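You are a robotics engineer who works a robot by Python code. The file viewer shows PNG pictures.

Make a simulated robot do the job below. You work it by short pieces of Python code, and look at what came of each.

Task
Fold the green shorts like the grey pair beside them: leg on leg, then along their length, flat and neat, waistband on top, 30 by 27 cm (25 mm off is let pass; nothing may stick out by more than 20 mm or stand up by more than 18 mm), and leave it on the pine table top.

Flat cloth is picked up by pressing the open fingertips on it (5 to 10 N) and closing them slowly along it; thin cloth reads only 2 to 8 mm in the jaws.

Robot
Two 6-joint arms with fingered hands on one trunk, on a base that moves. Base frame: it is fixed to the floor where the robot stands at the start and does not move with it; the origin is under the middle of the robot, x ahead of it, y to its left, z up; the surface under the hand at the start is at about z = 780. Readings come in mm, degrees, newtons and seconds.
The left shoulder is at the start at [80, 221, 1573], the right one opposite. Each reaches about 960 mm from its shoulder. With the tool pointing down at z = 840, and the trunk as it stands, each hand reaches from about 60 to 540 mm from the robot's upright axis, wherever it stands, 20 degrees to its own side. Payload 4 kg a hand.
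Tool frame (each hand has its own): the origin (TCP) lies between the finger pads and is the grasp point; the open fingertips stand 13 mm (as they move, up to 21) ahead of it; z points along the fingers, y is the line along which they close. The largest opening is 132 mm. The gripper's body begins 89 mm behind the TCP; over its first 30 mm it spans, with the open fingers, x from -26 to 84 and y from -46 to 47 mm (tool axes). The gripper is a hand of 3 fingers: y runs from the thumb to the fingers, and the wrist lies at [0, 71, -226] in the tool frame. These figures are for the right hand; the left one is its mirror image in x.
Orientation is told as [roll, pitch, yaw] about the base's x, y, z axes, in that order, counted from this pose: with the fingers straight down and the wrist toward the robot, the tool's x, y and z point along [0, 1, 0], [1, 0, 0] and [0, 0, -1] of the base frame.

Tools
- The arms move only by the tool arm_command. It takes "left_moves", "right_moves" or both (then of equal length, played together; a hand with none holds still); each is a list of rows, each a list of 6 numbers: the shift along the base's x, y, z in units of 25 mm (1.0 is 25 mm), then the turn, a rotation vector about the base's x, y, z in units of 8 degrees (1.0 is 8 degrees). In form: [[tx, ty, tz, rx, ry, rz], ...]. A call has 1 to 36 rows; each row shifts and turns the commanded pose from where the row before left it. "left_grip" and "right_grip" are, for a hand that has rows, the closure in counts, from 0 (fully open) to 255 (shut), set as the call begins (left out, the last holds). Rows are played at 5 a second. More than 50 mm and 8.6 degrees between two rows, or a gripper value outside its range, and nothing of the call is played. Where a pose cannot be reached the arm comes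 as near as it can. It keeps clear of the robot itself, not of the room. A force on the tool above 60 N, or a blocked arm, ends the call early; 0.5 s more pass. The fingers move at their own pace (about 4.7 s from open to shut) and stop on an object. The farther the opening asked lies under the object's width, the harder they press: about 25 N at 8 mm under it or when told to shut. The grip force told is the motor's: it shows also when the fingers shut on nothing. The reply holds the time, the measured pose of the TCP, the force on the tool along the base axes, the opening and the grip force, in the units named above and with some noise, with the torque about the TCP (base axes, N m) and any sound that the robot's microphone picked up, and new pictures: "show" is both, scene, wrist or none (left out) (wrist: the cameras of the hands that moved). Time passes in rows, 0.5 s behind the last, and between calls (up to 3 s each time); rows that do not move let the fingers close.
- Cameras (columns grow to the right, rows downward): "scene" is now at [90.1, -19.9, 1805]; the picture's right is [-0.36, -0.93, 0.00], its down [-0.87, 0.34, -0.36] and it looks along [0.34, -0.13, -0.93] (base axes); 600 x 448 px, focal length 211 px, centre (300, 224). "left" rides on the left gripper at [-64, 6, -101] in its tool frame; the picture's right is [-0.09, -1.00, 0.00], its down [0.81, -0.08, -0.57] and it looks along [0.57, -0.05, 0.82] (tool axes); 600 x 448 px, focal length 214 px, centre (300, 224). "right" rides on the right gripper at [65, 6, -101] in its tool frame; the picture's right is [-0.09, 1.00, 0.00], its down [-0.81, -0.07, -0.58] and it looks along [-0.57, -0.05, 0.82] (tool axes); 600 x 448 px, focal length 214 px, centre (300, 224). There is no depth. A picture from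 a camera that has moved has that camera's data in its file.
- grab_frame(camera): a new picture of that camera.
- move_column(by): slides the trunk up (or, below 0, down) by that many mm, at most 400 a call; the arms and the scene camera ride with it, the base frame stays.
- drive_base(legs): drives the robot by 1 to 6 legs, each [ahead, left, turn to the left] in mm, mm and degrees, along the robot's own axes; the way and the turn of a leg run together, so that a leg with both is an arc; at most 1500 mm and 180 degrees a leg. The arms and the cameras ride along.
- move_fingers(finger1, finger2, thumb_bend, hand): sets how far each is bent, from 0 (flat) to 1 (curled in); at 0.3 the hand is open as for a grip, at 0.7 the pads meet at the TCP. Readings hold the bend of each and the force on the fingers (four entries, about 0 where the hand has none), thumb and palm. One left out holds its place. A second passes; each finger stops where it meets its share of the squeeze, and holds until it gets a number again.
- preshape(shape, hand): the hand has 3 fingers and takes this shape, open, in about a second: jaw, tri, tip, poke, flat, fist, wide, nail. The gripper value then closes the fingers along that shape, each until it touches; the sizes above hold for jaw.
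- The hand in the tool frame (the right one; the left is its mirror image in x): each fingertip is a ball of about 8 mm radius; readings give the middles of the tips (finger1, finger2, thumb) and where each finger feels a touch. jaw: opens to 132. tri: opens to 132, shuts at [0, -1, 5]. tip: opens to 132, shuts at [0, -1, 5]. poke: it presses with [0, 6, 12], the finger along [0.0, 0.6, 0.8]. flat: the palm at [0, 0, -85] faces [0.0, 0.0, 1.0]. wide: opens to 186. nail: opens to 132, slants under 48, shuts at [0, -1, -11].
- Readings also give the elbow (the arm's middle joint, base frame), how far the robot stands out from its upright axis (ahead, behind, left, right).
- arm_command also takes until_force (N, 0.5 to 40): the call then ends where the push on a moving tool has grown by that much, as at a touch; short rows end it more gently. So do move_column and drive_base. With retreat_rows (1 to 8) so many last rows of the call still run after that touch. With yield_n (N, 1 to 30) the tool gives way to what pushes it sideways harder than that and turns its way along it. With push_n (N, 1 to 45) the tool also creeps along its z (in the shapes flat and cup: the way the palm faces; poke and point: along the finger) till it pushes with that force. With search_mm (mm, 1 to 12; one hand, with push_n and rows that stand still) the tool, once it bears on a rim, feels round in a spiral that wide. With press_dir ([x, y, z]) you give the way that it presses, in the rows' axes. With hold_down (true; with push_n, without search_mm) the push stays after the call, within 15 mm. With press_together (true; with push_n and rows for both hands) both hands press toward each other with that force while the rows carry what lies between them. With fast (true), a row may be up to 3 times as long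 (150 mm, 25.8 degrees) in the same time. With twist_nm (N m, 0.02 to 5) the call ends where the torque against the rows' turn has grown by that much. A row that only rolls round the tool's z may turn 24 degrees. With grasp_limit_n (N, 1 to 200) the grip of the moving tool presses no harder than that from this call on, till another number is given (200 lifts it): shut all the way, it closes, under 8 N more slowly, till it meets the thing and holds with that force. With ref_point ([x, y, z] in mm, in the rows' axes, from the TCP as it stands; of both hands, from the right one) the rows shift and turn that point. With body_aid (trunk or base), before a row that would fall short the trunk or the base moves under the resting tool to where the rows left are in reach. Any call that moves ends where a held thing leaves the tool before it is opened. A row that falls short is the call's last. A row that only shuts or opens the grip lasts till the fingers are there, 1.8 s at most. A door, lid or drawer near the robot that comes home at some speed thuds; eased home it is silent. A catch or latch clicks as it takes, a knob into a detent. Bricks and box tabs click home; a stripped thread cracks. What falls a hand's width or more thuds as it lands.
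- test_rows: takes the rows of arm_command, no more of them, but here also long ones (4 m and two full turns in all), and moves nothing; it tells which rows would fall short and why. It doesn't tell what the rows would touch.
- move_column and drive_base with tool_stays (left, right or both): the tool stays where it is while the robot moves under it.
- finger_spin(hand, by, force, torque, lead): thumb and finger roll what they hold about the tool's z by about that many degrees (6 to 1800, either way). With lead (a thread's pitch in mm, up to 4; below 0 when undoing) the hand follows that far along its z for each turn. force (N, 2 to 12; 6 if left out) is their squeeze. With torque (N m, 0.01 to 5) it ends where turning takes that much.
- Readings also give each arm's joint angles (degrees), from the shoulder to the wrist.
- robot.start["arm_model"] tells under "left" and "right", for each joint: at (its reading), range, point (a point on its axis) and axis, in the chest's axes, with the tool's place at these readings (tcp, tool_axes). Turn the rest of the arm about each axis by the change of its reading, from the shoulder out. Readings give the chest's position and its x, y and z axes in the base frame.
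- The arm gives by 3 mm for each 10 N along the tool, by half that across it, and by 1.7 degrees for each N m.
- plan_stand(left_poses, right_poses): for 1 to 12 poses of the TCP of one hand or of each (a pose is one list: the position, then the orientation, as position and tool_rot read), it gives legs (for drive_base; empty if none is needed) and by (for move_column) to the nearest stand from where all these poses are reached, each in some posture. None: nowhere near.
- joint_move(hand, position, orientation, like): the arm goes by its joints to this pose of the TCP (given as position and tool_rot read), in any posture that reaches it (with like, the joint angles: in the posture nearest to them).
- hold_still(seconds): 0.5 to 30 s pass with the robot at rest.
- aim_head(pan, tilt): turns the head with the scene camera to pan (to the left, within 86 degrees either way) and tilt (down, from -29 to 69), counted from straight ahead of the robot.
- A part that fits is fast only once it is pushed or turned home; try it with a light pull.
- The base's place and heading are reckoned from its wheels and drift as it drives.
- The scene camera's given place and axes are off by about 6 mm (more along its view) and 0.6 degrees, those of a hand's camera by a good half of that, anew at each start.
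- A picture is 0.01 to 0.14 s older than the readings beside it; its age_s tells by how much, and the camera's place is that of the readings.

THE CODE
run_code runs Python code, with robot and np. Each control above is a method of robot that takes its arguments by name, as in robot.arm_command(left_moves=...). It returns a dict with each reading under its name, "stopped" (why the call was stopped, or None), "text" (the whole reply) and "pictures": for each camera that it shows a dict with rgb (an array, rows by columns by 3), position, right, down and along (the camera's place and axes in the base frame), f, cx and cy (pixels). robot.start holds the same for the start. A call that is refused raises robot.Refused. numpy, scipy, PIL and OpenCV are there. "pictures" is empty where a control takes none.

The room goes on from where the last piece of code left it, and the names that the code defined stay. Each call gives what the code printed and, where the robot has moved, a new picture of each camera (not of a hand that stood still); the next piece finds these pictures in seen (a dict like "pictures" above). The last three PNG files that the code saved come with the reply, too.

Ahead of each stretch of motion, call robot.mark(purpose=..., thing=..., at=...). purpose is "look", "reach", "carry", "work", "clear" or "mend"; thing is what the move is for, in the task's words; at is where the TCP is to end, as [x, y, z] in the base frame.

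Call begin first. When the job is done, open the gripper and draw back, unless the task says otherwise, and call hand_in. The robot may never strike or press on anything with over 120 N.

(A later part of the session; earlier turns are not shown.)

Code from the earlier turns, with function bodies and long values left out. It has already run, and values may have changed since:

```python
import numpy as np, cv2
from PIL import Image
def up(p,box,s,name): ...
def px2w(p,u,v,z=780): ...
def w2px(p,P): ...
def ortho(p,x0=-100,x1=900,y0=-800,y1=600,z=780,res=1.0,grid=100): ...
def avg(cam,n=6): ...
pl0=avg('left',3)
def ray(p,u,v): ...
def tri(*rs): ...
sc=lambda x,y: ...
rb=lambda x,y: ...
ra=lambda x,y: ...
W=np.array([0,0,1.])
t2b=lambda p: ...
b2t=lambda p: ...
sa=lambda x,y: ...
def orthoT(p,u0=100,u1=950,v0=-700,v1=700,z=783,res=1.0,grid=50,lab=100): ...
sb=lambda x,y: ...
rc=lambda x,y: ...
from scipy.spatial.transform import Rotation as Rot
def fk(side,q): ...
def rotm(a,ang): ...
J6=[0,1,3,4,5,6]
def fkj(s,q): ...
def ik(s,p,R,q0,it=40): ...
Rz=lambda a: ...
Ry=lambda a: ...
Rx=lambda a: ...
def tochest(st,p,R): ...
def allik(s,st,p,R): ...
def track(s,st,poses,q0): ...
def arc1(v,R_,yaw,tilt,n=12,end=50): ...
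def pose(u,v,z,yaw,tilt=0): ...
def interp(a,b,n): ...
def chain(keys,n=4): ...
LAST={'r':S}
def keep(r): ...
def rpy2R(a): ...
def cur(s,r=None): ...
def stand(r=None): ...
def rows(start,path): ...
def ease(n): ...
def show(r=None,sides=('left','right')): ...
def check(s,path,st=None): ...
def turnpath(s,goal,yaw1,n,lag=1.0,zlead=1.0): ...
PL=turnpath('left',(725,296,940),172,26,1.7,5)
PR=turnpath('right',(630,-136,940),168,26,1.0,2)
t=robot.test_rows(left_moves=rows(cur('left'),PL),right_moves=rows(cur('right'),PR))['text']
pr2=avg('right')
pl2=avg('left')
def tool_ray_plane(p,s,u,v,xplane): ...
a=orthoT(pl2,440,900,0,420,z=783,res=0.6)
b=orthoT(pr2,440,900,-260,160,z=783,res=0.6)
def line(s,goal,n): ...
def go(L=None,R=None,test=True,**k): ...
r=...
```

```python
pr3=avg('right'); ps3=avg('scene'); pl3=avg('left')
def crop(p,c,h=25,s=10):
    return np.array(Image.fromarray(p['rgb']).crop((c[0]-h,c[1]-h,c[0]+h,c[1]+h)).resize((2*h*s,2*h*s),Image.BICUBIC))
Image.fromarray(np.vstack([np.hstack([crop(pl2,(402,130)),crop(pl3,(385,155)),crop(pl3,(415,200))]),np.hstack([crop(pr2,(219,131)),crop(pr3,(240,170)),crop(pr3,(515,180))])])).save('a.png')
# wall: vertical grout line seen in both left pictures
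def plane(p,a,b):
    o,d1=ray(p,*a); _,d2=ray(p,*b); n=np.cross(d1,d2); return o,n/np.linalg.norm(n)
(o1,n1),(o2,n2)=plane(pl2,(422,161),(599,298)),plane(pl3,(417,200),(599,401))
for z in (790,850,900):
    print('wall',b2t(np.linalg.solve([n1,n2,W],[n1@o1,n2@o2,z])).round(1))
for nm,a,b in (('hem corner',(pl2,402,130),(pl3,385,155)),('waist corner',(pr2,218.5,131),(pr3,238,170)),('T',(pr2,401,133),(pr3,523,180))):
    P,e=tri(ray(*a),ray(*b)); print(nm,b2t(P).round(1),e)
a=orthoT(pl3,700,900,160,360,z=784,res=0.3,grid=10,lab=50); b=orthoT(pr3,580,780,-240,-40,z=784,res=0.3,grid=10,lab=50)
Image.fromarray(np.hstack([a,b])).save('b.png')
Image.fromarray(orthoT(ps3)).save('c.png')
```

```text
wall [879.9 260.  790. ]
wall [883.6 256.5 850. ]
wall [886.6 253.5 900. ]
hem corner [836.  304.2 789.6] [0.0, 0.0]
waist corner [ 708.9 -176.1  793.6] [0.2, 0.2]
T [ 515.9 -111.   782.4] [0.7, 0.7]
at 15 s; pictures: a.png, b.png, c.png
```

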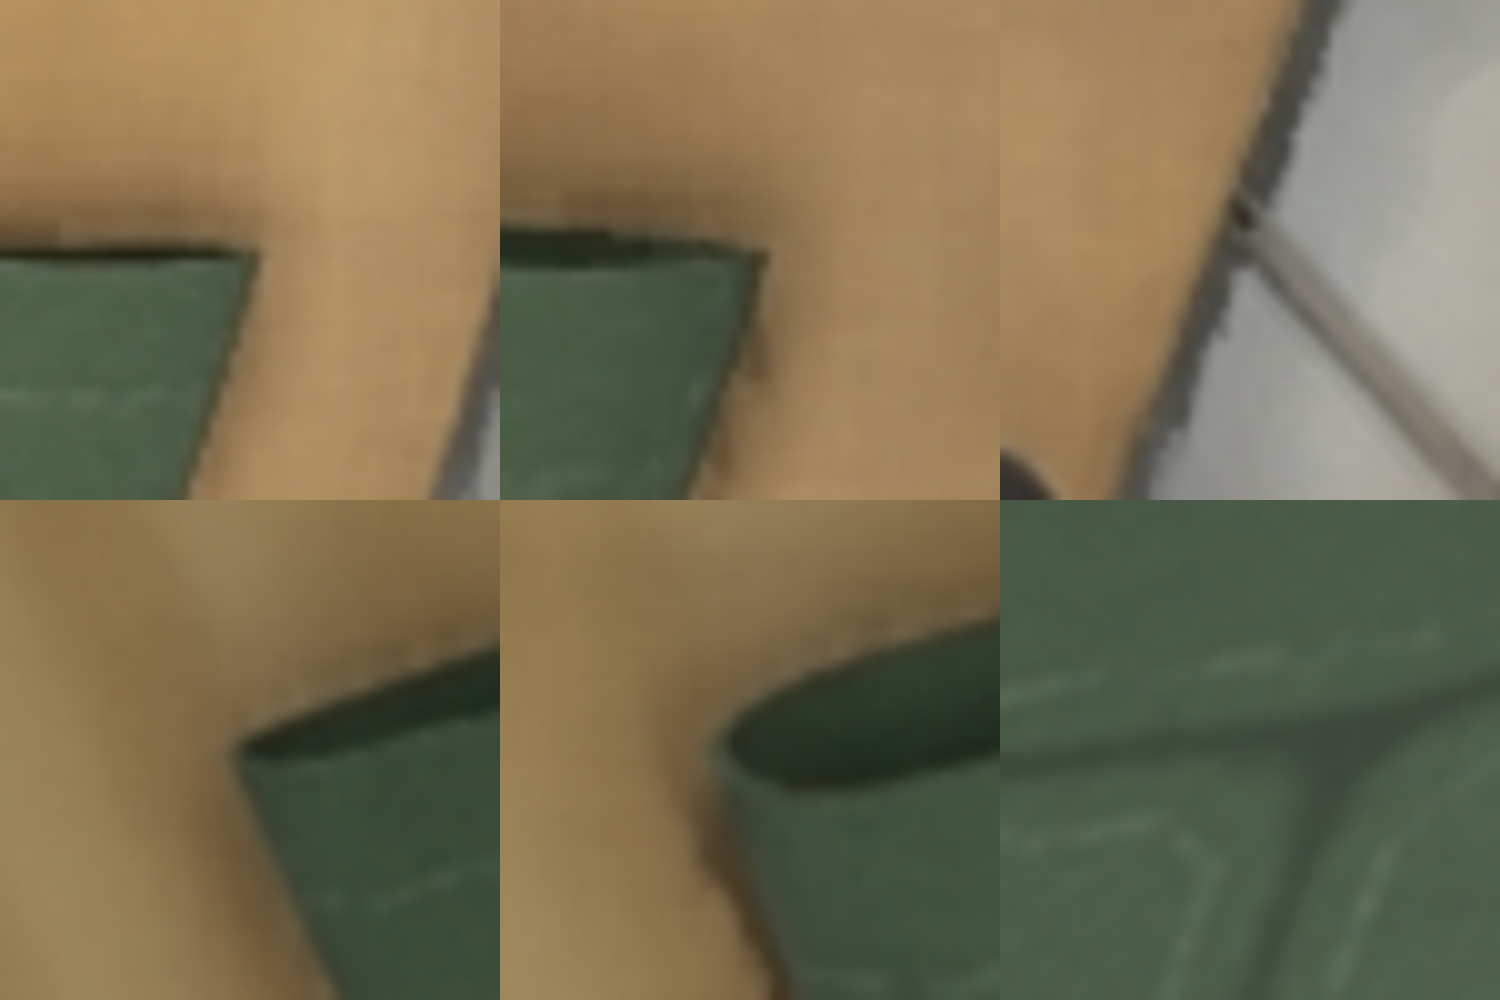

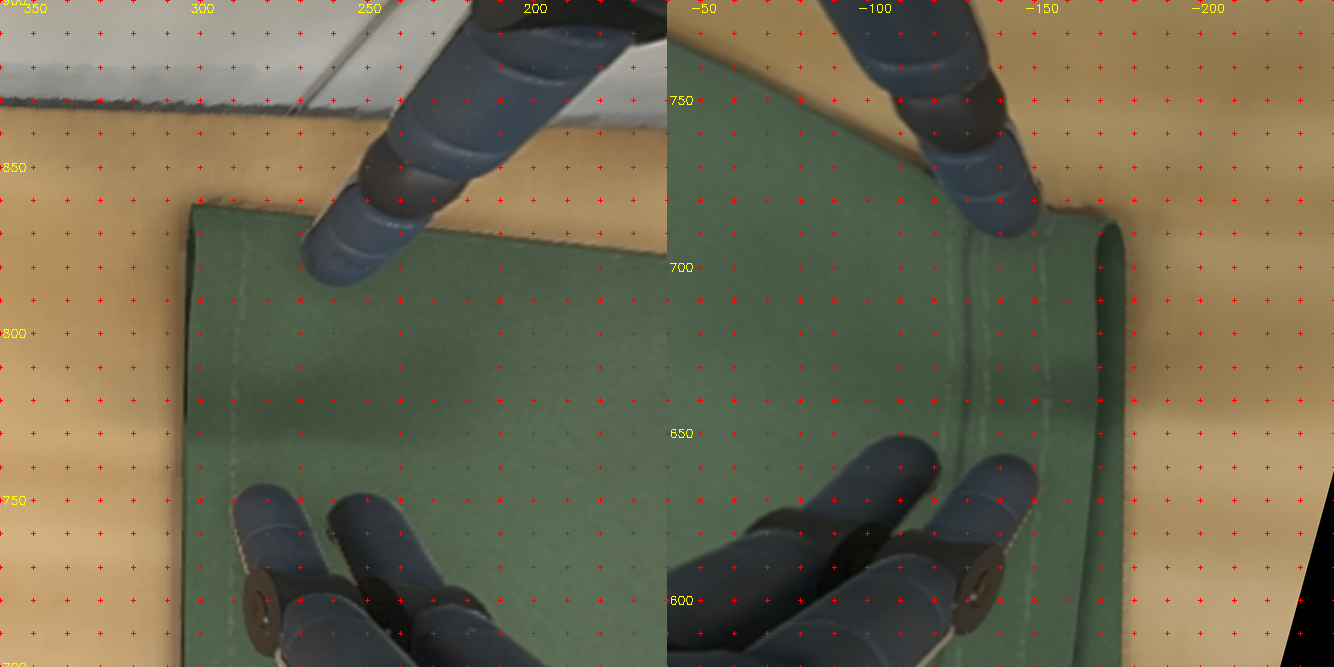

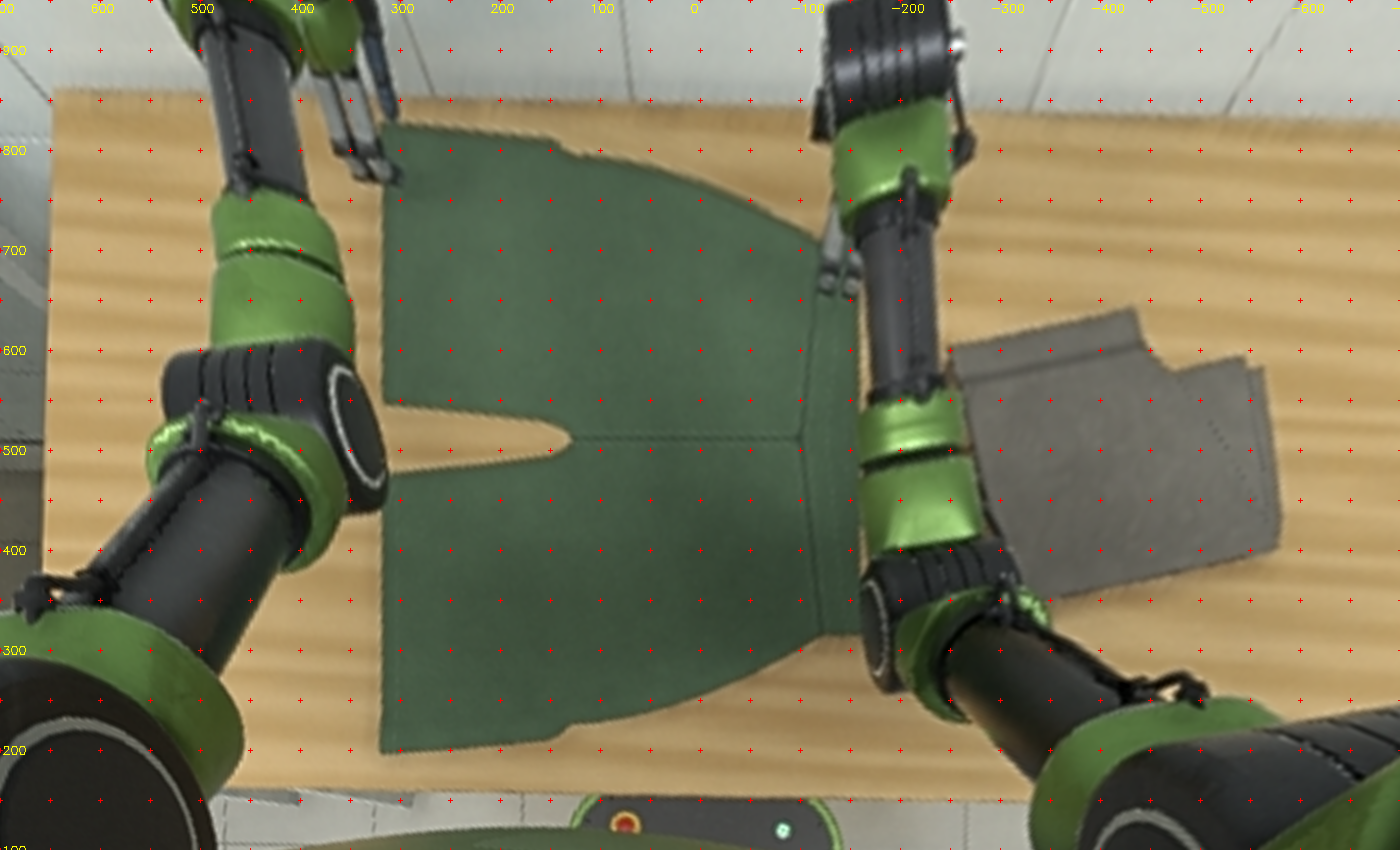

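```python
L=chain([cur('left'),pose(794,283,812,175),pose(797,283,801,175)],2)[1:]
R=chain([cur('right'),pose(675,-153,812,170),pose(675,-153,801,170)],2)[1:]
r=go(L,R,until_force=6)
Z6=[0.,0,0,0,0,0]
r=keep(robot.arm_command(left_moves=[Z6]*5,right_moves=[Z6]*5,push_n=7)); show(); print(r['text'])
```

```text
t 16.4 stopped None stand [   4.7    0.5   -1.9 1300. ]
left uvz [796.9 283.3 800.5] yaw 174.8 zaxis [  0.3   0.2 -57.3] F [-0.4 -0.7 -0.2] T [0.1, -0.07, 0.05] w 46.6 g 0.2
    q [8.2, 46.0, 0.0, 43.9, 9.5, -50.3, 164.9] bend [0.56, 0.56, 0.56] ff [0.1, 0.0, 0.1, 0.0, 0.1, 0.1] tips [[-11.7, 31.1, 5.4], [12.3, 30.3, 4.5], [-0.3, -32.9, 4.3]]
right uvz [ 674.6 -152.8  801. ] yaw 169.9 zaxis [  0.2  -0.2 -57.3] F [-0.4  0.5  0.4] T [-0.12, -0.02, 0.0] w 45.8 g 0.1
    q [-10.8, 25.2, 0.0, 79.7, -13.4, -66.7, -160.0] bend [0.56, 0.56, 0.56] ff [0.0, 0.0, 0.0, 0.1, 0.0, 0.0] tips [[12.5, 30.6, 4.8], [-11.4, 31.1, 5.1], [-0.1, -31.5, 4.2]]
t 18.1 stopped None stand [   2.8    0.4   -1.9 1300. ]
left uvz [798.1 283.5 797. ] yaw 174.8 zaxis [  0.2   0.3 -57.3] F [-0.6 -1.1  6.6] T [0.2, 0.12, 0.05] w 46.6 g 0.1
    q [8.2, 47.0, 0.0, 41.2, 9.6, -48.8, 164.7] bend [0.56, 0.56, 0.56] ff [0.0, 0.1, 0.0, 0.0, 0.1, 0.0] tips [[-11.7, 31.1, 5.4], [12.3, 30.3, 4.5], [-0.3, -32.9, 4.3]]
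right uvz [ 674.6 -152.8  796.9] yaw 169.9 zaxis [  0.2  -0.  -57.3] F [-0.3  0.3  6.9] T [0.09, 0.13, 0.01] w 46.9 g 0.0
    q [-10.8, 25.3, 0.0, 78.7, -13.3, -65.9, -159.8] bend [0.56, 0.56, 0.56] ff [0.0, 0.0, 0.0, 0.1, 0.0, 0.1] tips [[12.5, 30.6, 4.8], [-11.4, 31.1, 5.1], [-0.2, -32.9, 4.1]]
time: 18.1
left_position: [846.3, 32.6, 797.0]
left_tool_rot: [-0.3, 0.2, 157.5]
left_contact_force: [-0.9, -0.9, 6.6]
left_mean force: [-0.99, -0.5, 4.32]
left_torque: [0.2, 0.12, 0.05]
left_width: 46.6
left_grasp_force: 0.1
left_shape: jaw
left_bend: [0.56, 0.56, 0.56]
left_finger forces: [0.0, 0.1, 0.0, 0.0, 0.1, 0.0]
left_fingertips: [[-11.7, 31.1, 5.4], [12.3, 30.3, 4.5], [-0.3, -32.9, 4.3]]
left_joint angles: [8.2, 47.0, 0.0, 41.2, 9.6, -48.8, 164.7]
left_elbow: [443.0, 125.0, 1072.0]
right_position: [598.3, -347.0, 796.9]
right_tool_rot: [0.0, 0.2, 152.6]
right_contact_force: [-0.2, 0.4, 6.9]
right_mean force: [-0.1, 0.34, 4.5]
right_torque: [0.09, 0.13, 0.01]
right_width: 46.9
right_grasp_force: 0.0
right_shape: jaw
right_bend: [0.56, 0.56, 0.56]
right_finger forces: [0.0, 0.0, 0.0, 0.1, 0.0, 0.1]
right_fingertips: [[12.5, 30.6, 4.8], [-11.4, 31.1, 5.1], [-0.2, -32.9, 4.1]]
right_joint angles: [-10.8, 25.3, 0.0, 78.7, -13.3, -65.9, -159.8]
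right_elbow: [195.0, -263.0, 977.0]
left joints allow a turn about the tool's z of: [30.0, 0.0]
right joints allow a turn about the tool's z of: [130.0, -10.0]
trunk travel left (down, up): [-551.0, 289.0]
robot x, y, heading: [-2.1, 2.3, -19.0]
stands out: [860.0, 290.0, 400.0, 300.0]
chest position: [2.8, -0.5, 1300.0]
chest axes: [[0.9442, -0.3295, -0.002], [0.3295, 0.9442, -0.0003], [0.002, -0.0004, 1.0]]
head pan, tilt: [-21.4, 68.5]
at 18 s; pictures: scene, right, left
```

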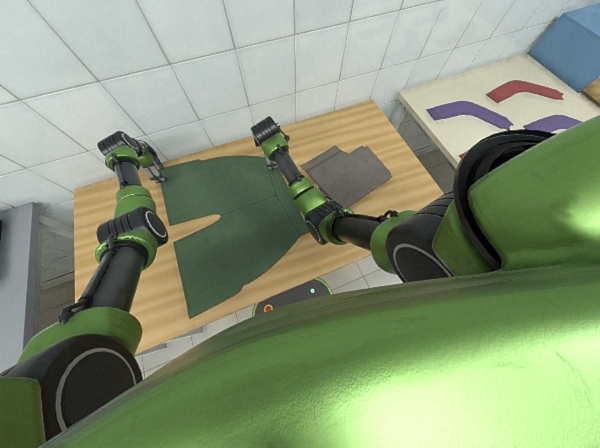

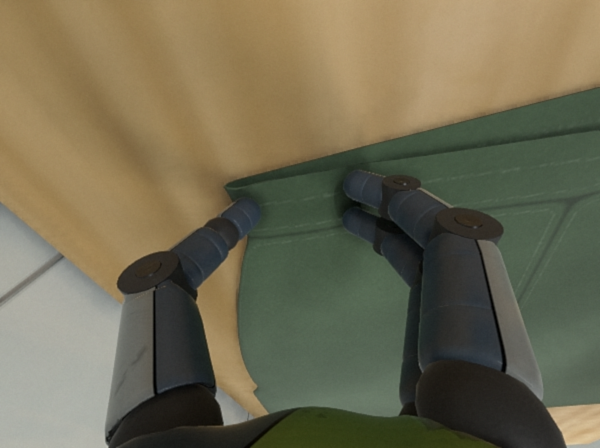

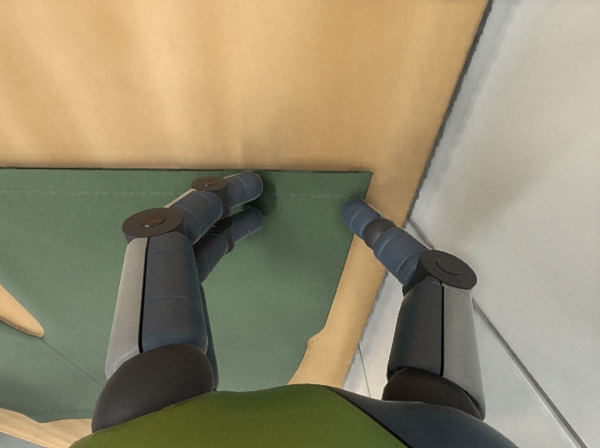

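```python
def rel(d=(0,0,0),rv=(0,0,0)): return [float(x) for x in (*(t2b(d)/25),*(t2b(rv)/8))]
T0={'left':np.array([0.1,-0.08,0.05]),'right':np.array([-0.1,-0.03,0.0])}
def cop(s):
    r=LAST['r']; t=b2t(np.array(r[s+'_torque'])-T0[s]); F=b2t(r[s+'_contact_force']); print(s,'centre of pressure u,v',round(-t[1]/F[2]*1000),round(t[0]/F[2]*1000))
robot.mark(purpose='work',thing='green shorts: pinch up the far leg and far waist corner',at=t2b([776,285,797]).tolist())
r=keep(robot.arm_command(left_moves=[rel(rv=(0,.7,0))]*2+[Z6]*2,right_moves=[rel(rv=(0,.7,0))]*2+[Z6]*2,push_n=8)); show(); cop('left'); cop('right')
```

```text
t 19.3 stopped None stand [   2.6    0.3   -1.9 1300.1]
left uvz [798.4 283.6 796.6] yaw 174.8 zaxis [ -1.    0.1 -57.3] F [-0.8 -1.6  7.9] T [0.12, -0.02, 0.05] w 46.6 g 0.0
    q [8.2, 48.7, 0.0, 38.2, 9.5, -48.7, 164.7] bend [0.56, 0.56, 0.56] ff [0.0, 0.1, 0.1, 0.0, 0.1, 0.1] tips [[-11.7, 31.1, 5.4], [12.3, 30.3, 4.5], [-0.3, -32.0, 4.0]]
right uvz [ 675.  -152.9  796.7] yaw 169.9 zaxis [ -0.7  -0.1 -57.3] F [0.9 0.9 7.9] T [0.02, 0.03, 0.01] w 46.9 g 0.0
    q [-10.7, 26.0, 0.0, 77.8, -13.1, -66.5, -160.0] bend [0.56, 0.56, 0.56] ff [0.1, 0.1, 0.0, 0.0, 0.1, 0.1] tips [[12.5, 30.6, 4.8], [-11.4, 31.1, 5.1], [0.0, -31.8, 4.1]]
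left centre of pressure u,v -8 0
right centre of pressure u,v -12 12
at 19 s; pictures: scene
```

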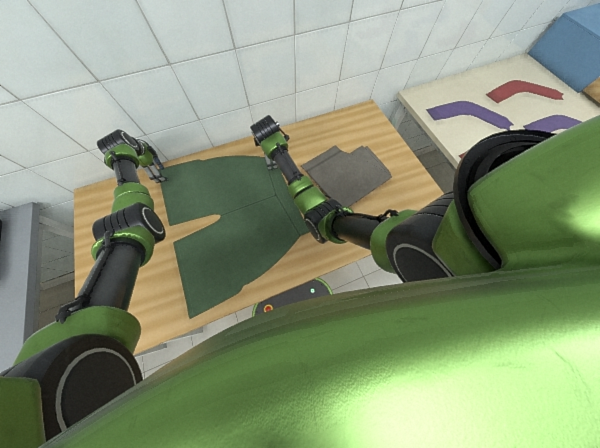

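```python
dl=2.6*np.array([-.996,.087,0]); dr=2.6*np.array([-.985,.174,0])
r=keep(robot.arm_command(left_moves=[rel(dl)]*8+[Z6]*3,right_moves=[rel(dr)]*8+[Z6]*3,left_grip=255,right_grip=255,push_n=8,show='wrist')); show()
pl4=avg('left',3); pr4=avg('right',3)
Image.fromarray(np.hstack([crop(pl4,(300,220),110,3),crop(pr4,(300,220),110,3)])).save('a.png')
```

```text
t 22.2 stopped None stand [   2.     0.5   -1.9 1300. ]
left uvz [776.8 285.3 796.2] yaw 174.8 zaxis [ -1.1   0.1 -57.3] F [-2.3 -1.4  7.8] T [0.11, 0.0, 0.05] w 3.7 g 25.0
    q [8.6, 42.9, 0.0, 49.0, 9.2, -53.8, 165.3] bend [0.71, 0.71, 0.68] ff [0.1, 0.1, 0.0, 0.0, 0.0, 0.0] tips [[-12.7, 4.8, 4.6], [12.3, 6.9, 4.8], [0.5, -8.0, 2.8]]
right uvz [ 654.5 -148.5  796.9] yaw 169.9 zaxis [ -0.8   0.  -57.3] F [-1.6  1.2  7.4] T [0.0, -0.04, -0.01] w 2.4 g 24.9
    q [-11.5, 23.0, 0.0, 82.5, -13.3, -68.4, -159.7] bend [0.7, 0.71, 0.67] ff [0.0, 0.0, 0.0, 0.0, 0.1, 0.0] tips [[12.1, 7.6, 5.0], [-12.5, 6.3, 5.2], [0.3, -12.3, 3.5]]
at 22 s; pictures: scene, right, left, a.png
```

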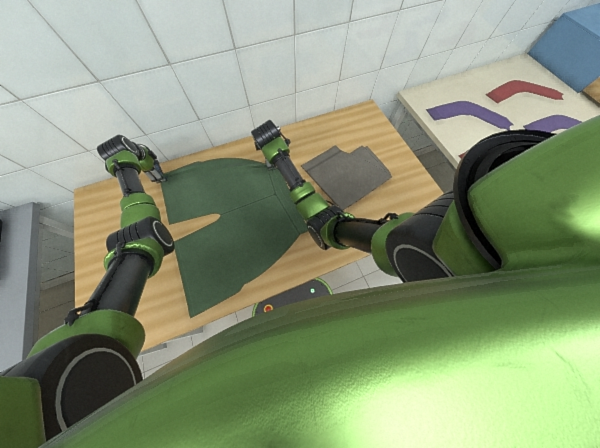

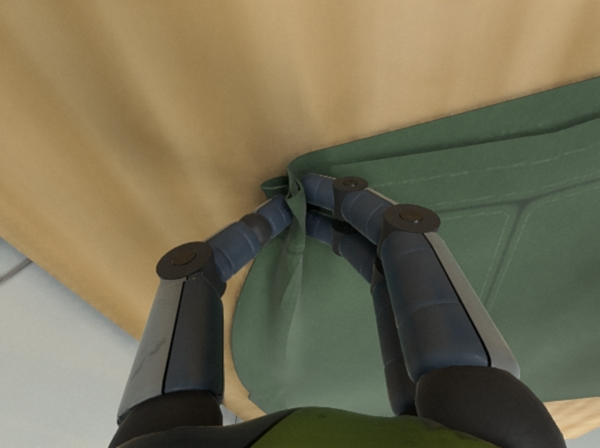

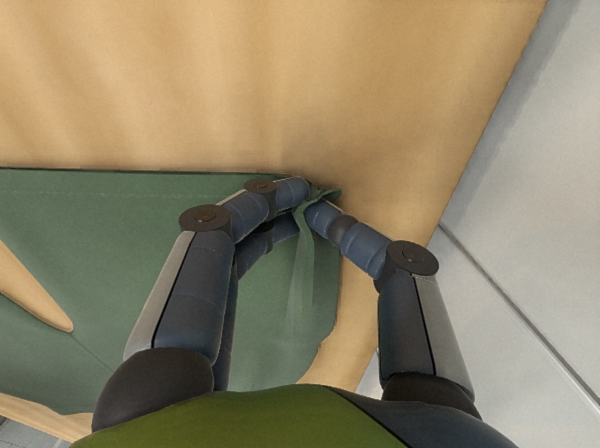

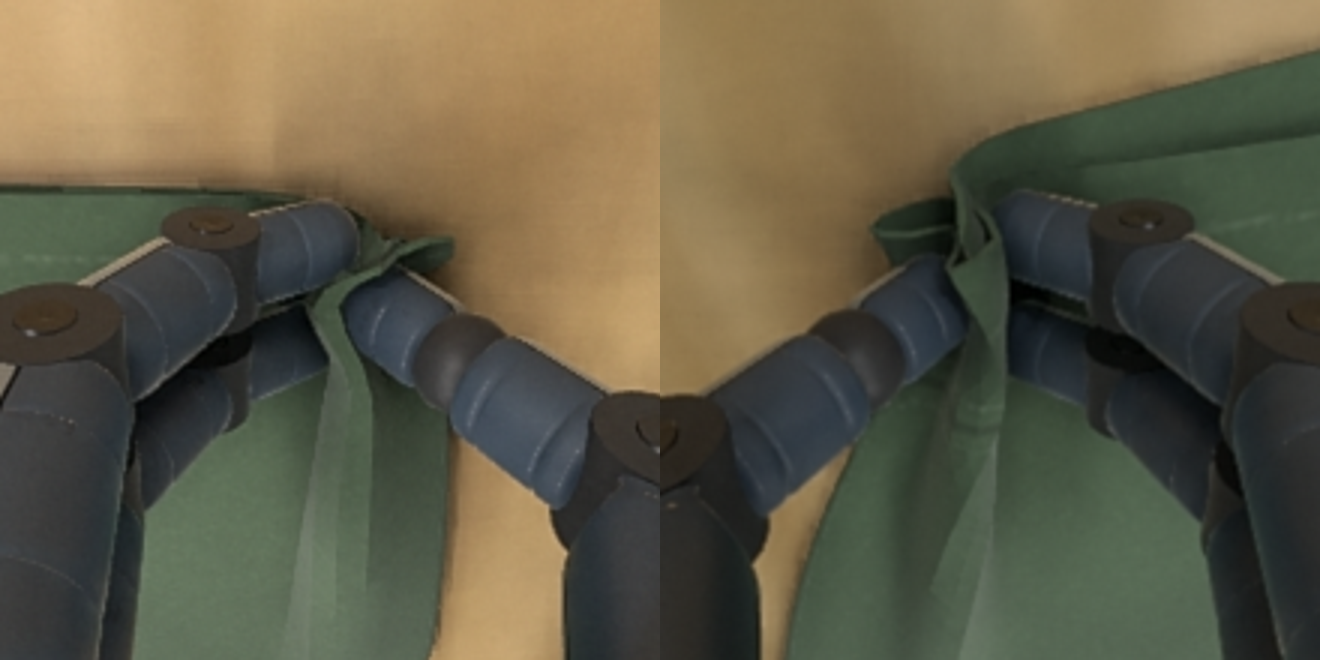

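```python
from scipy.interpolate import PchipInterpolator
from scipy.spatial.transform import Slerp
def spline(keys,n,easing=True,ts=None):
    P=np.array([k[0] for k in keys]); 
    if ts is None: ts=np.linspace(0,1,len(keys))
    f=PchipInterpolator(ts,P); sl=Slerp(ts,Rot.from_matrix([k[1] for k in keys]))
    tt=np.clip(ease(n) if easing else np.linspace(0,1,n+1)[1:],0,1)
    return [(f(t),sl(t).as_matrix()) for t in tt]
CL,CR=525,516
robot.mark(purpose='work',thing='green shorts: fold the far leg onto the near leg',at=t2b([275,287,803]).tolist())
L=spline([cur('left'),pose(769,285.5,822,175,0),pose(750,286,856,175,2)],7)
R=spline([cur('right'),pose(650,-148.5,815,170,0),pose(637,-148,838,170,2)],7)
r=go(L,R)
```

```text
t 25.0 stopped None stand [   4.4    0.6   -1.9 1300. ]
left uvz [749.9 286.2 851.8] yaw 175.0 zaxis [  1.7   0.3 -57.3] F [-0.5 -0.8 -0.4] T [0.03, -0.06, 0.03] w 3.7 g 24.8
    q [9.0, 35.3, 0.0, 71.4, 8.5, -65.6, 167.1] bend [0.72, 0.71, 0.68] ff [0.0, 0.0, 0.1, 0.1, 0.0, 0.1] tips [[-12.7, 4.8, 4.6], [11.9, 5.5, 4.9], [-0.1, -7.8, 1.3]]
right uvz [ 636.8 -148.1  833.7] yaw 169.9 zaxis [  1.3  -0.  -57.3] F [-0.2  1.2 -1.2] T [-0.05, -0.04, 0.0] w 2.4 g 25.4
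    q [-12.1, 20.0, 0.0, 93.0, -13.6, -73.8, -160.6] bend [0.71, 0.71, 0.67] ff [0.0, 0.0, 0.0, 0.0, 0.0, 0.0] tips [[11.2, 6.3, 4.8], [-12.5, 6.3, 5.2], [0.3, -12.3, 3.5]]
at 25 s; pictures: scene, right, left
```

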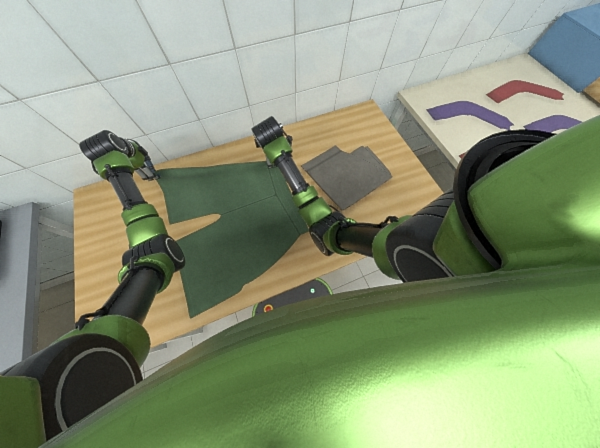

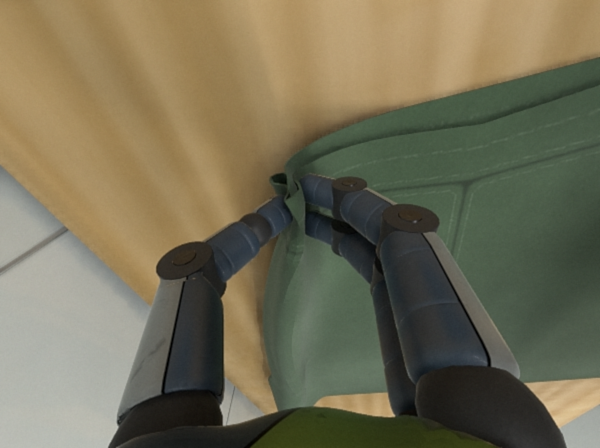

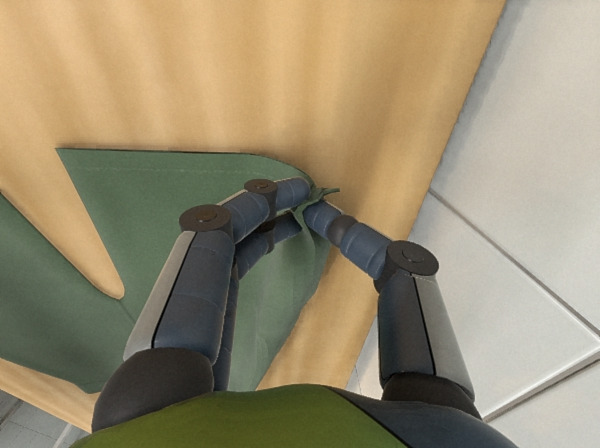

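```python
L=spline([cur('left'),pose(700,286.5,932,175,7),pose(620,287,1003,174,14)],11)
R=spline([cur('right'),pose(617,-147.5,866,170,7),pose(588,-147,892,170,14)],11)
check('left',L);check('right',R)
r=go(L,R)
ps=avg('scene',3); up(ps,(120,110,380,330),5,'a.png')
```

```text
left err 0.0 at [] min [  9.1  21.   72.6   8.6 -87.7 167.2] max [ 12.5  35.  119.4  12.4 -66.3 168.5] step 5.5
right err 0.0 at [] min [ -14.6    9.1   93.2  -17.4  -74.2 -160.4] max [ -12.2   19.9  114.4  -13.8  -72.4 -159.1] step 2.6
t 27.7 stopped None stand [   3.3    0.5   -1.9 1300. ]
left uvz [ 620.5  286.8 1002.8] yaw 174.1 zaxis [ 13.9  -0.1 -55.6] F [-0.3 -1.4 -1.4] T [0.11, -0.07, 0.05] w 3.7 g 24.7
    q [12.4, 21.0, 0.0, 120.1, 12.2, -87.9, 169.0] bend [0.72, 0.71, 0.68] ff [0.0, 0.0, 0.0, 0.0, 0.0, 0.0] tips [[-12.7, 4.8, 4.6], [11.9, 5.5, 4.9], [-0.1, -7.8, 1.3]]
right uvz [ 587.6 -147.4  892.1] yaw 169.8 zaxis [ 14.   -0.1 -55.6] F [-0.7  1.6 -1.7] T [-0.13, -0.13, -0.05] w 2.4 g 24.9
    q [-14.6, 8.8, 0.0, 115.2, -17.4, -72.6, -159.3] bend [0.71, 0.71, 0.67] ff [0.0, 0.0, 0.0, 0.0, 0.0, 0.0] tips [[11.2, 6.3, 4.8], [-12.5, 6.3, 5.2], [0.3, -12.3, 3.5]]
at 28 s; pictures: scene, right, left, a.png
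```

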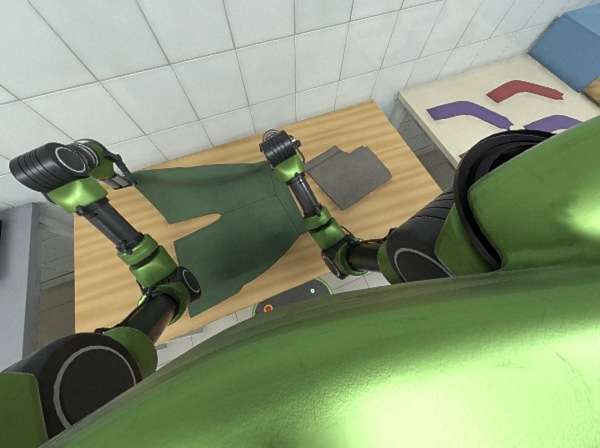

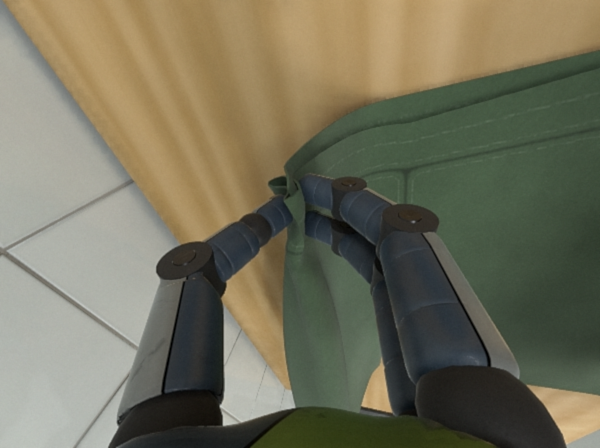

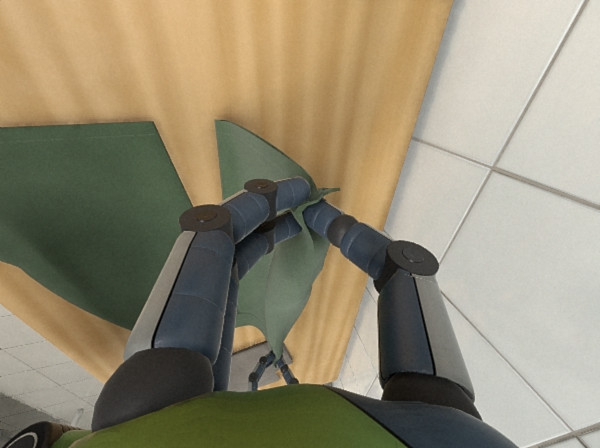

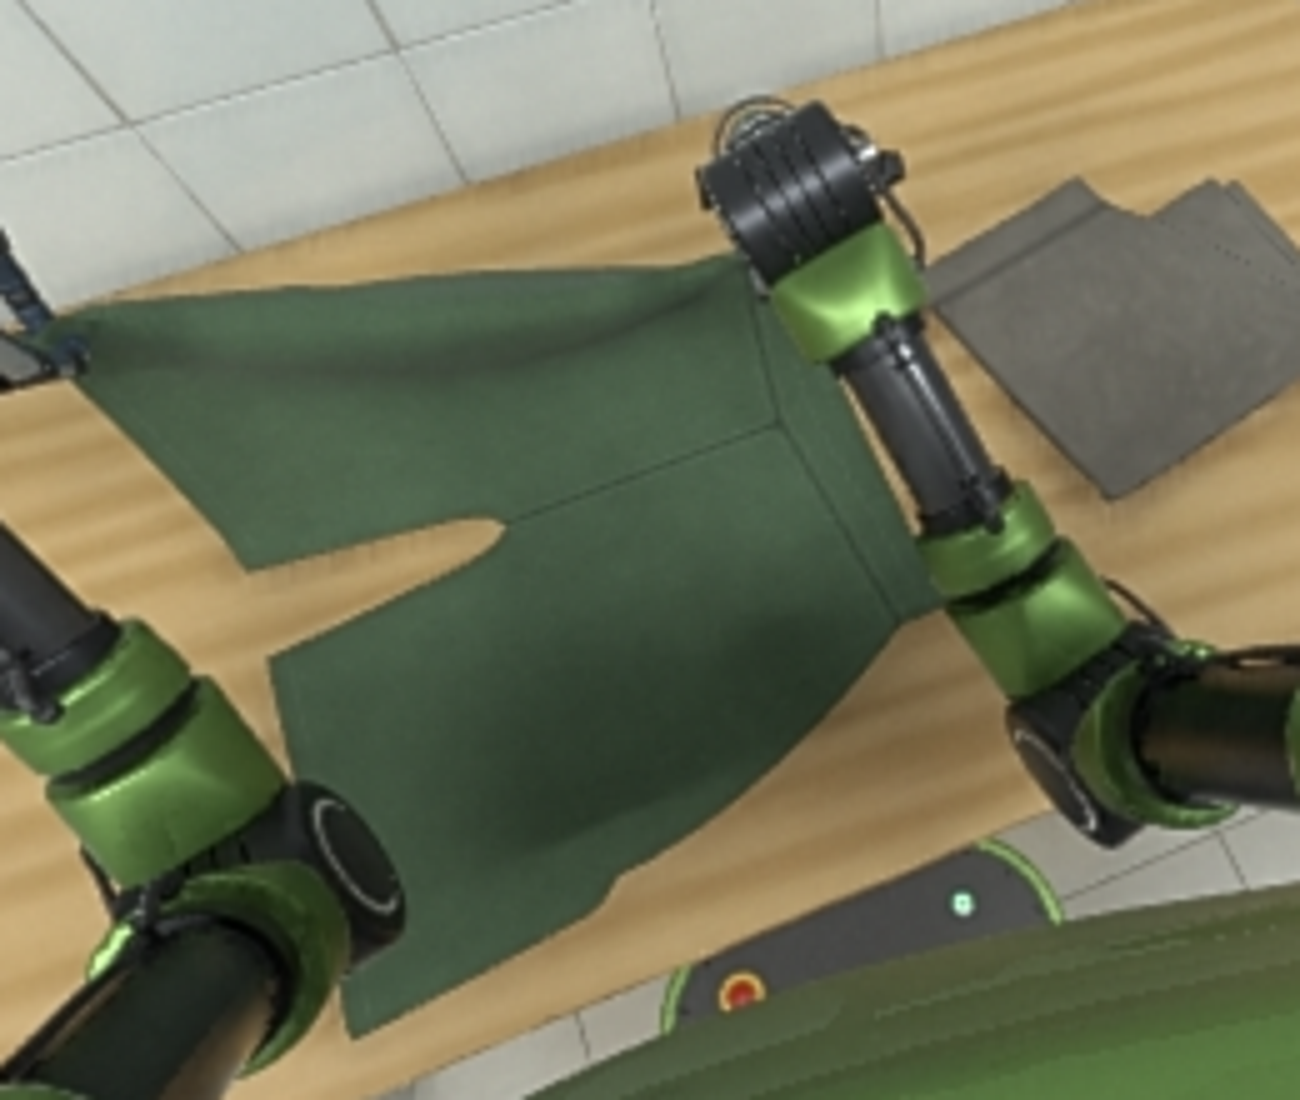

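```python
pl=avg('left',3); pr=avg('right',3)
s5=lambda x,y:(120+x/5-.5,110+y/5-.5)
print('Q left cam',b2t(px2w(pl,215.5,120,783)).round(),'near inner',b2t(px2w(pl,154,121,783)).round())
print('Q scene',b2t(px2w(ps,*s5(248,573),783)).round(),'near inner',b2t(px2w(ps,*s5(269,659),783)).round(),'near outer',b2t(px2w(ps,*s5(353,1040),783)).round(),'crotch',b2t(px2w(ps,*s5(506,527),783)).round())
up(pl,(130,90,390,400),4,'a.png'); up(pr,(230,60,490,420),3,'b.png')
```

```text
Q left cam [564. 304. 783.] near inner [494. 306. 783.]
Q scene [553. 317. 783.] near inner [478. 316. 783.] near outer [198. 316. 783.] crotch [513. 127. 783.]
at 28 s; pictures: a.png, b.png
```

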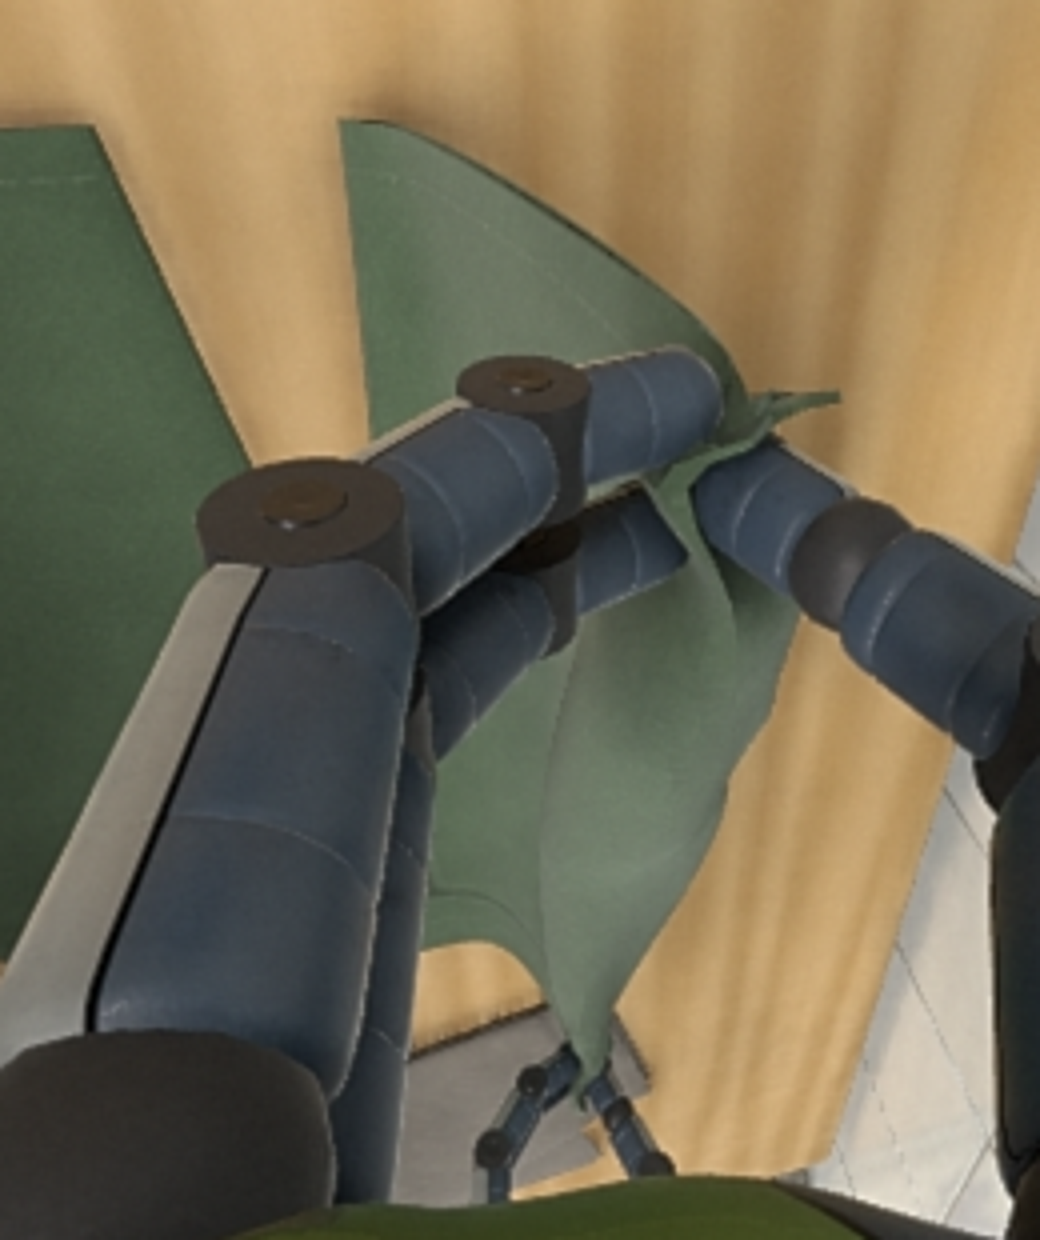

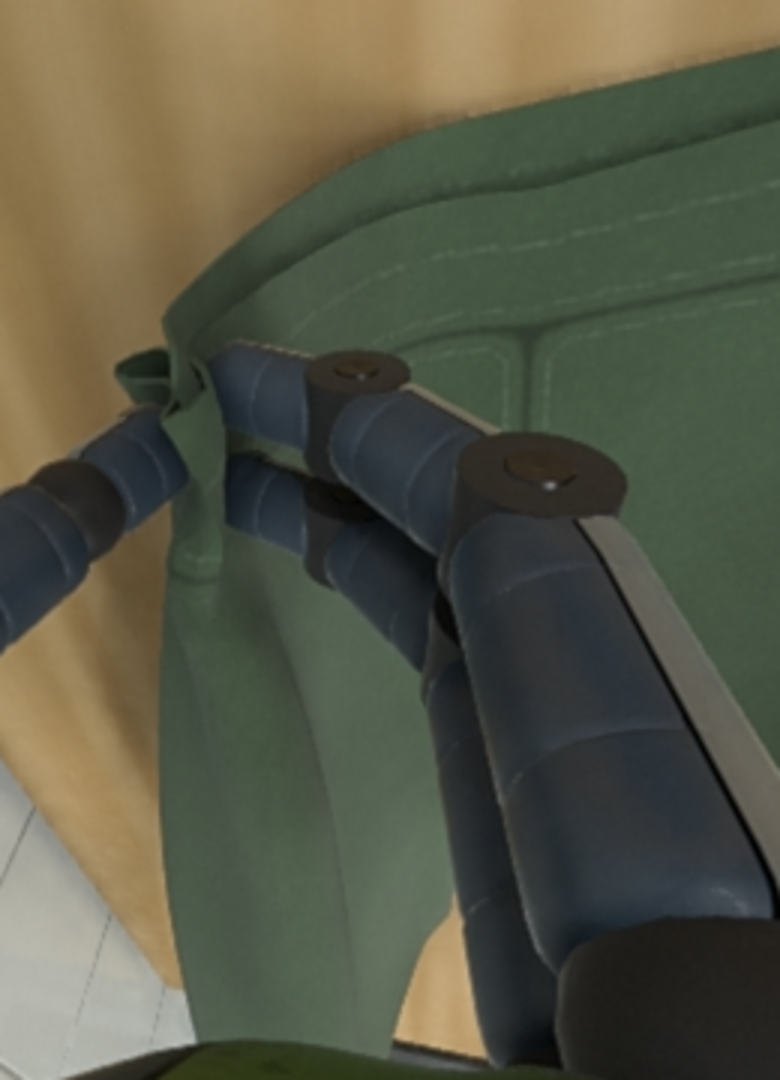

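```python
L=line('left',pose(603,287,1033,173,19),4); R=line('right',pose(583,-145,903,170,19),4)
check('left',L);check('right',R)
st=stand(); st2=(st[0]-135,)+st[1:]
for s,K in (('left',[pose(468,287,1033,173,19),pose(420,287,985,173,24),pose(350,287,905,173,30),pose(268,287,806,173,35),pose(250,287,803,173,0),pose(190,287,803,173,0)]),('right',[pose(448,-145,903,170,19),pose(420,-146,870,170,26),pose(372,-147,806,170,35),pose(360,-147,803,170,0),pose(290,-147,803,170,0)])):
    print(check(s,chain(K),st2)[::4][:,J6].T)
r=go(L,R)
```

```text
left err 0.0 at [] min [ 12.6  19.7 120.6  12.7 -88.4 168. ] max [ 13.6  20.8 126.2  14.4 -87.7 168.7] step 2.2
right err 0.0 at [] min [ -15.6    6.3  115.1  -19.4  -71.5 -158.9] max [ -14.8    8.5  117.9  -17.7  -68.6 -157.5] step 1.1
left err 0.0 at [] min [ 13.6 -36.4 126.2  14.4 -88.4 108.9] max [ 32.9  19.7 137.9  62.6 -39.3 168. ] step 18.9
[[ 13.6  15.9  21.   32.9  20.7  26.7]
 [ 19.7   4.7 -17.9 -36.4 -19.6 -29.3]
 [126.2 134.  136.9 128.4 131.6 137.9]
 [ 14.4  17.5  27.8  62.6  16.8  20.6]
 [-88.4 -76.9 -54.4 -39.3 -75.8 -74.3]
 [168.  164.1 150.5 108.9 155.4 148.8]]
right err 0.0 at [] min [ -21.6  -18.   114.   -46.6  -77.9 -157.5] max [ -15.6    6.3  124.3  -15.6  -36.1 -126.1] step 14.0
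[[ -15.6  -17.5  -21.6  -16.   -19.3]
 [   6.3   -4.2  -18.    -0.3  -10.5]
 [ 117.9  120.5  117.4  114.   124.3]
 [ -19.4  -25.3  -46.6  -15.6  -17.6]
 [ -68.6  -55.3  -36.1  -76.9  -77.9]
 [-157.5 -150.4 -126.1 -157.4 -154.5]]
t 29.4 stopped None stand [   3.3    0.5   -1.9 1300. ]
left uvz [ 603.7  287.  1033.1] yaw 172.4 zaxis [ 18.7  -0.2 -54.2] F [-0.  -2.  -1.2] T [0.16, 0.0, 0.09] w 3.7 g 24.6
    q [13.6, 19.7, 0.0, 127.1, 14.7, -88.9, 168.1] bend [0.72, 0.71, 0.68] ff [0.0, 0.0, 0.1, 0.1, 0.1, 0.1] tips [[-12.7, 4.8, 4.6], [11.9, 5.5, 4.9], [-0.1, -7.8, 1.3]]
right uvz [ 583.4 -145.1  903.2] yaw 169.5 zaxis [ 18.8   0.1 -54.1] F [-0.6  1.5 -2.1] T [-0.14, -0.18, -0.06] w 2.4 g 24.2
    q [-15.5, 5.9, 0.0, 118.9, -19.2, -68.6, -157.7] bend [0.71, 0.71, 0.67] ff [0.1, 0.0, 0.0, 0.0, 0.0, 0.0] tips [[11.2, 6.3, 4.8], [-11.3, 4.8, 5.1], [0.3, -12.3, 3.5]]
at 30 s; pictures: scene, right, left
```

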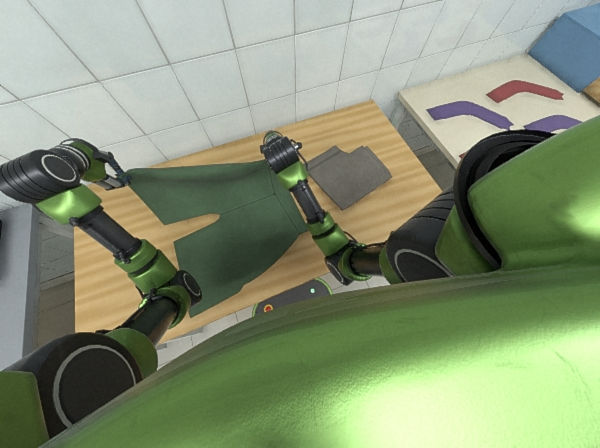

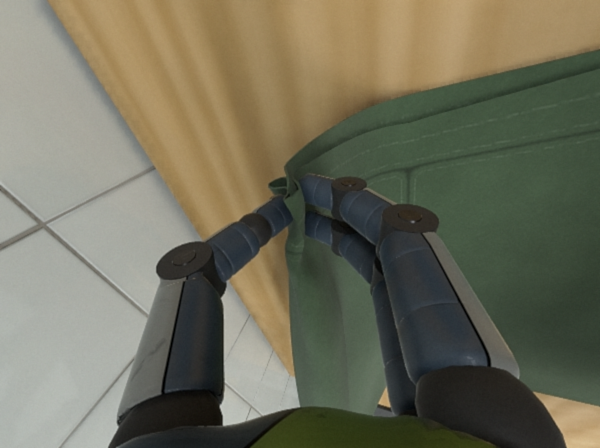

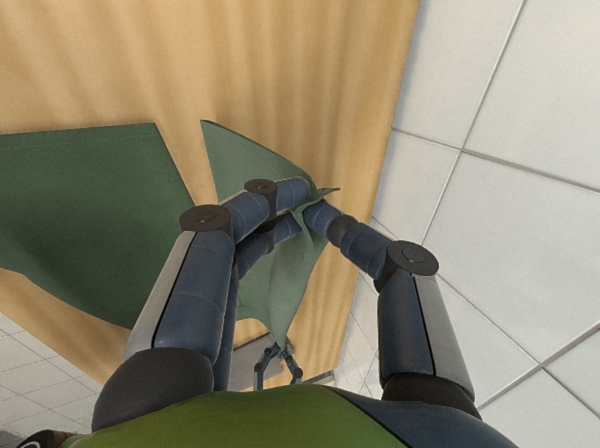

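```python
print('things behind',b2t(px2w(pl0,495,420,780)).round(),b2t(px2w(pl0,502,228,0)).round())
r=keep(robot.drive_base(legs=[[-135,-2,0]])); show()
pl=avg('left',3); pr=avg('right',3); ps=avg('scene',3)
up(ps,(120,90,380,310),5,'a.png')
```

```text
things behind [-1109.  1527.   780.] [-1194.   881.     0.]
t 31.8 stopped None stand [-132.8    2.1   -2.1 1300. ]
left uvz [ 468.3  286.5 1033.3] yaw 172.3 zaxis [ 18.9  -0.2 -54.1] F [ 0.1 -1.3 -0.8] T [0.08, 0.02, 0.05] w 3.7 g 25.1
    q [13.7, 19.6, 0.0, 127.2, 14.8, -88.7, 168.1] bend [0.72, 0.71, 0.68] ff [0.1, 0.1, 0.1, 0.0, 0.0, 0.1] tips [[-12.7, 4.8, 4.6], [11.9, 5.5, 4.9], [-0.1, -7.8, 1.3]]
right uvz [ 446.7 -145.4  903.4] yaw 169.3 zaxis [ 18.9   0.  -54.1] F [-0.8  2.6 -1.8] T [-0.28, -0.19, -0.09] w 2.4 g 24.9
    q [-15.5, 5.8, 0.0, 118.9, -19.2, -68.6, -157.7] bend [0.71, 0.71, 0.67] ff [0.0, 0.0, 0.0, 0.1, 0.0, 0.0] tips [[11.2, 6.3, 4.8], [-12.0, 5.8, 4.9], [0.3, -12.3, 3.5]]
at 33 s; pictures: scene, right, left, a.png
```

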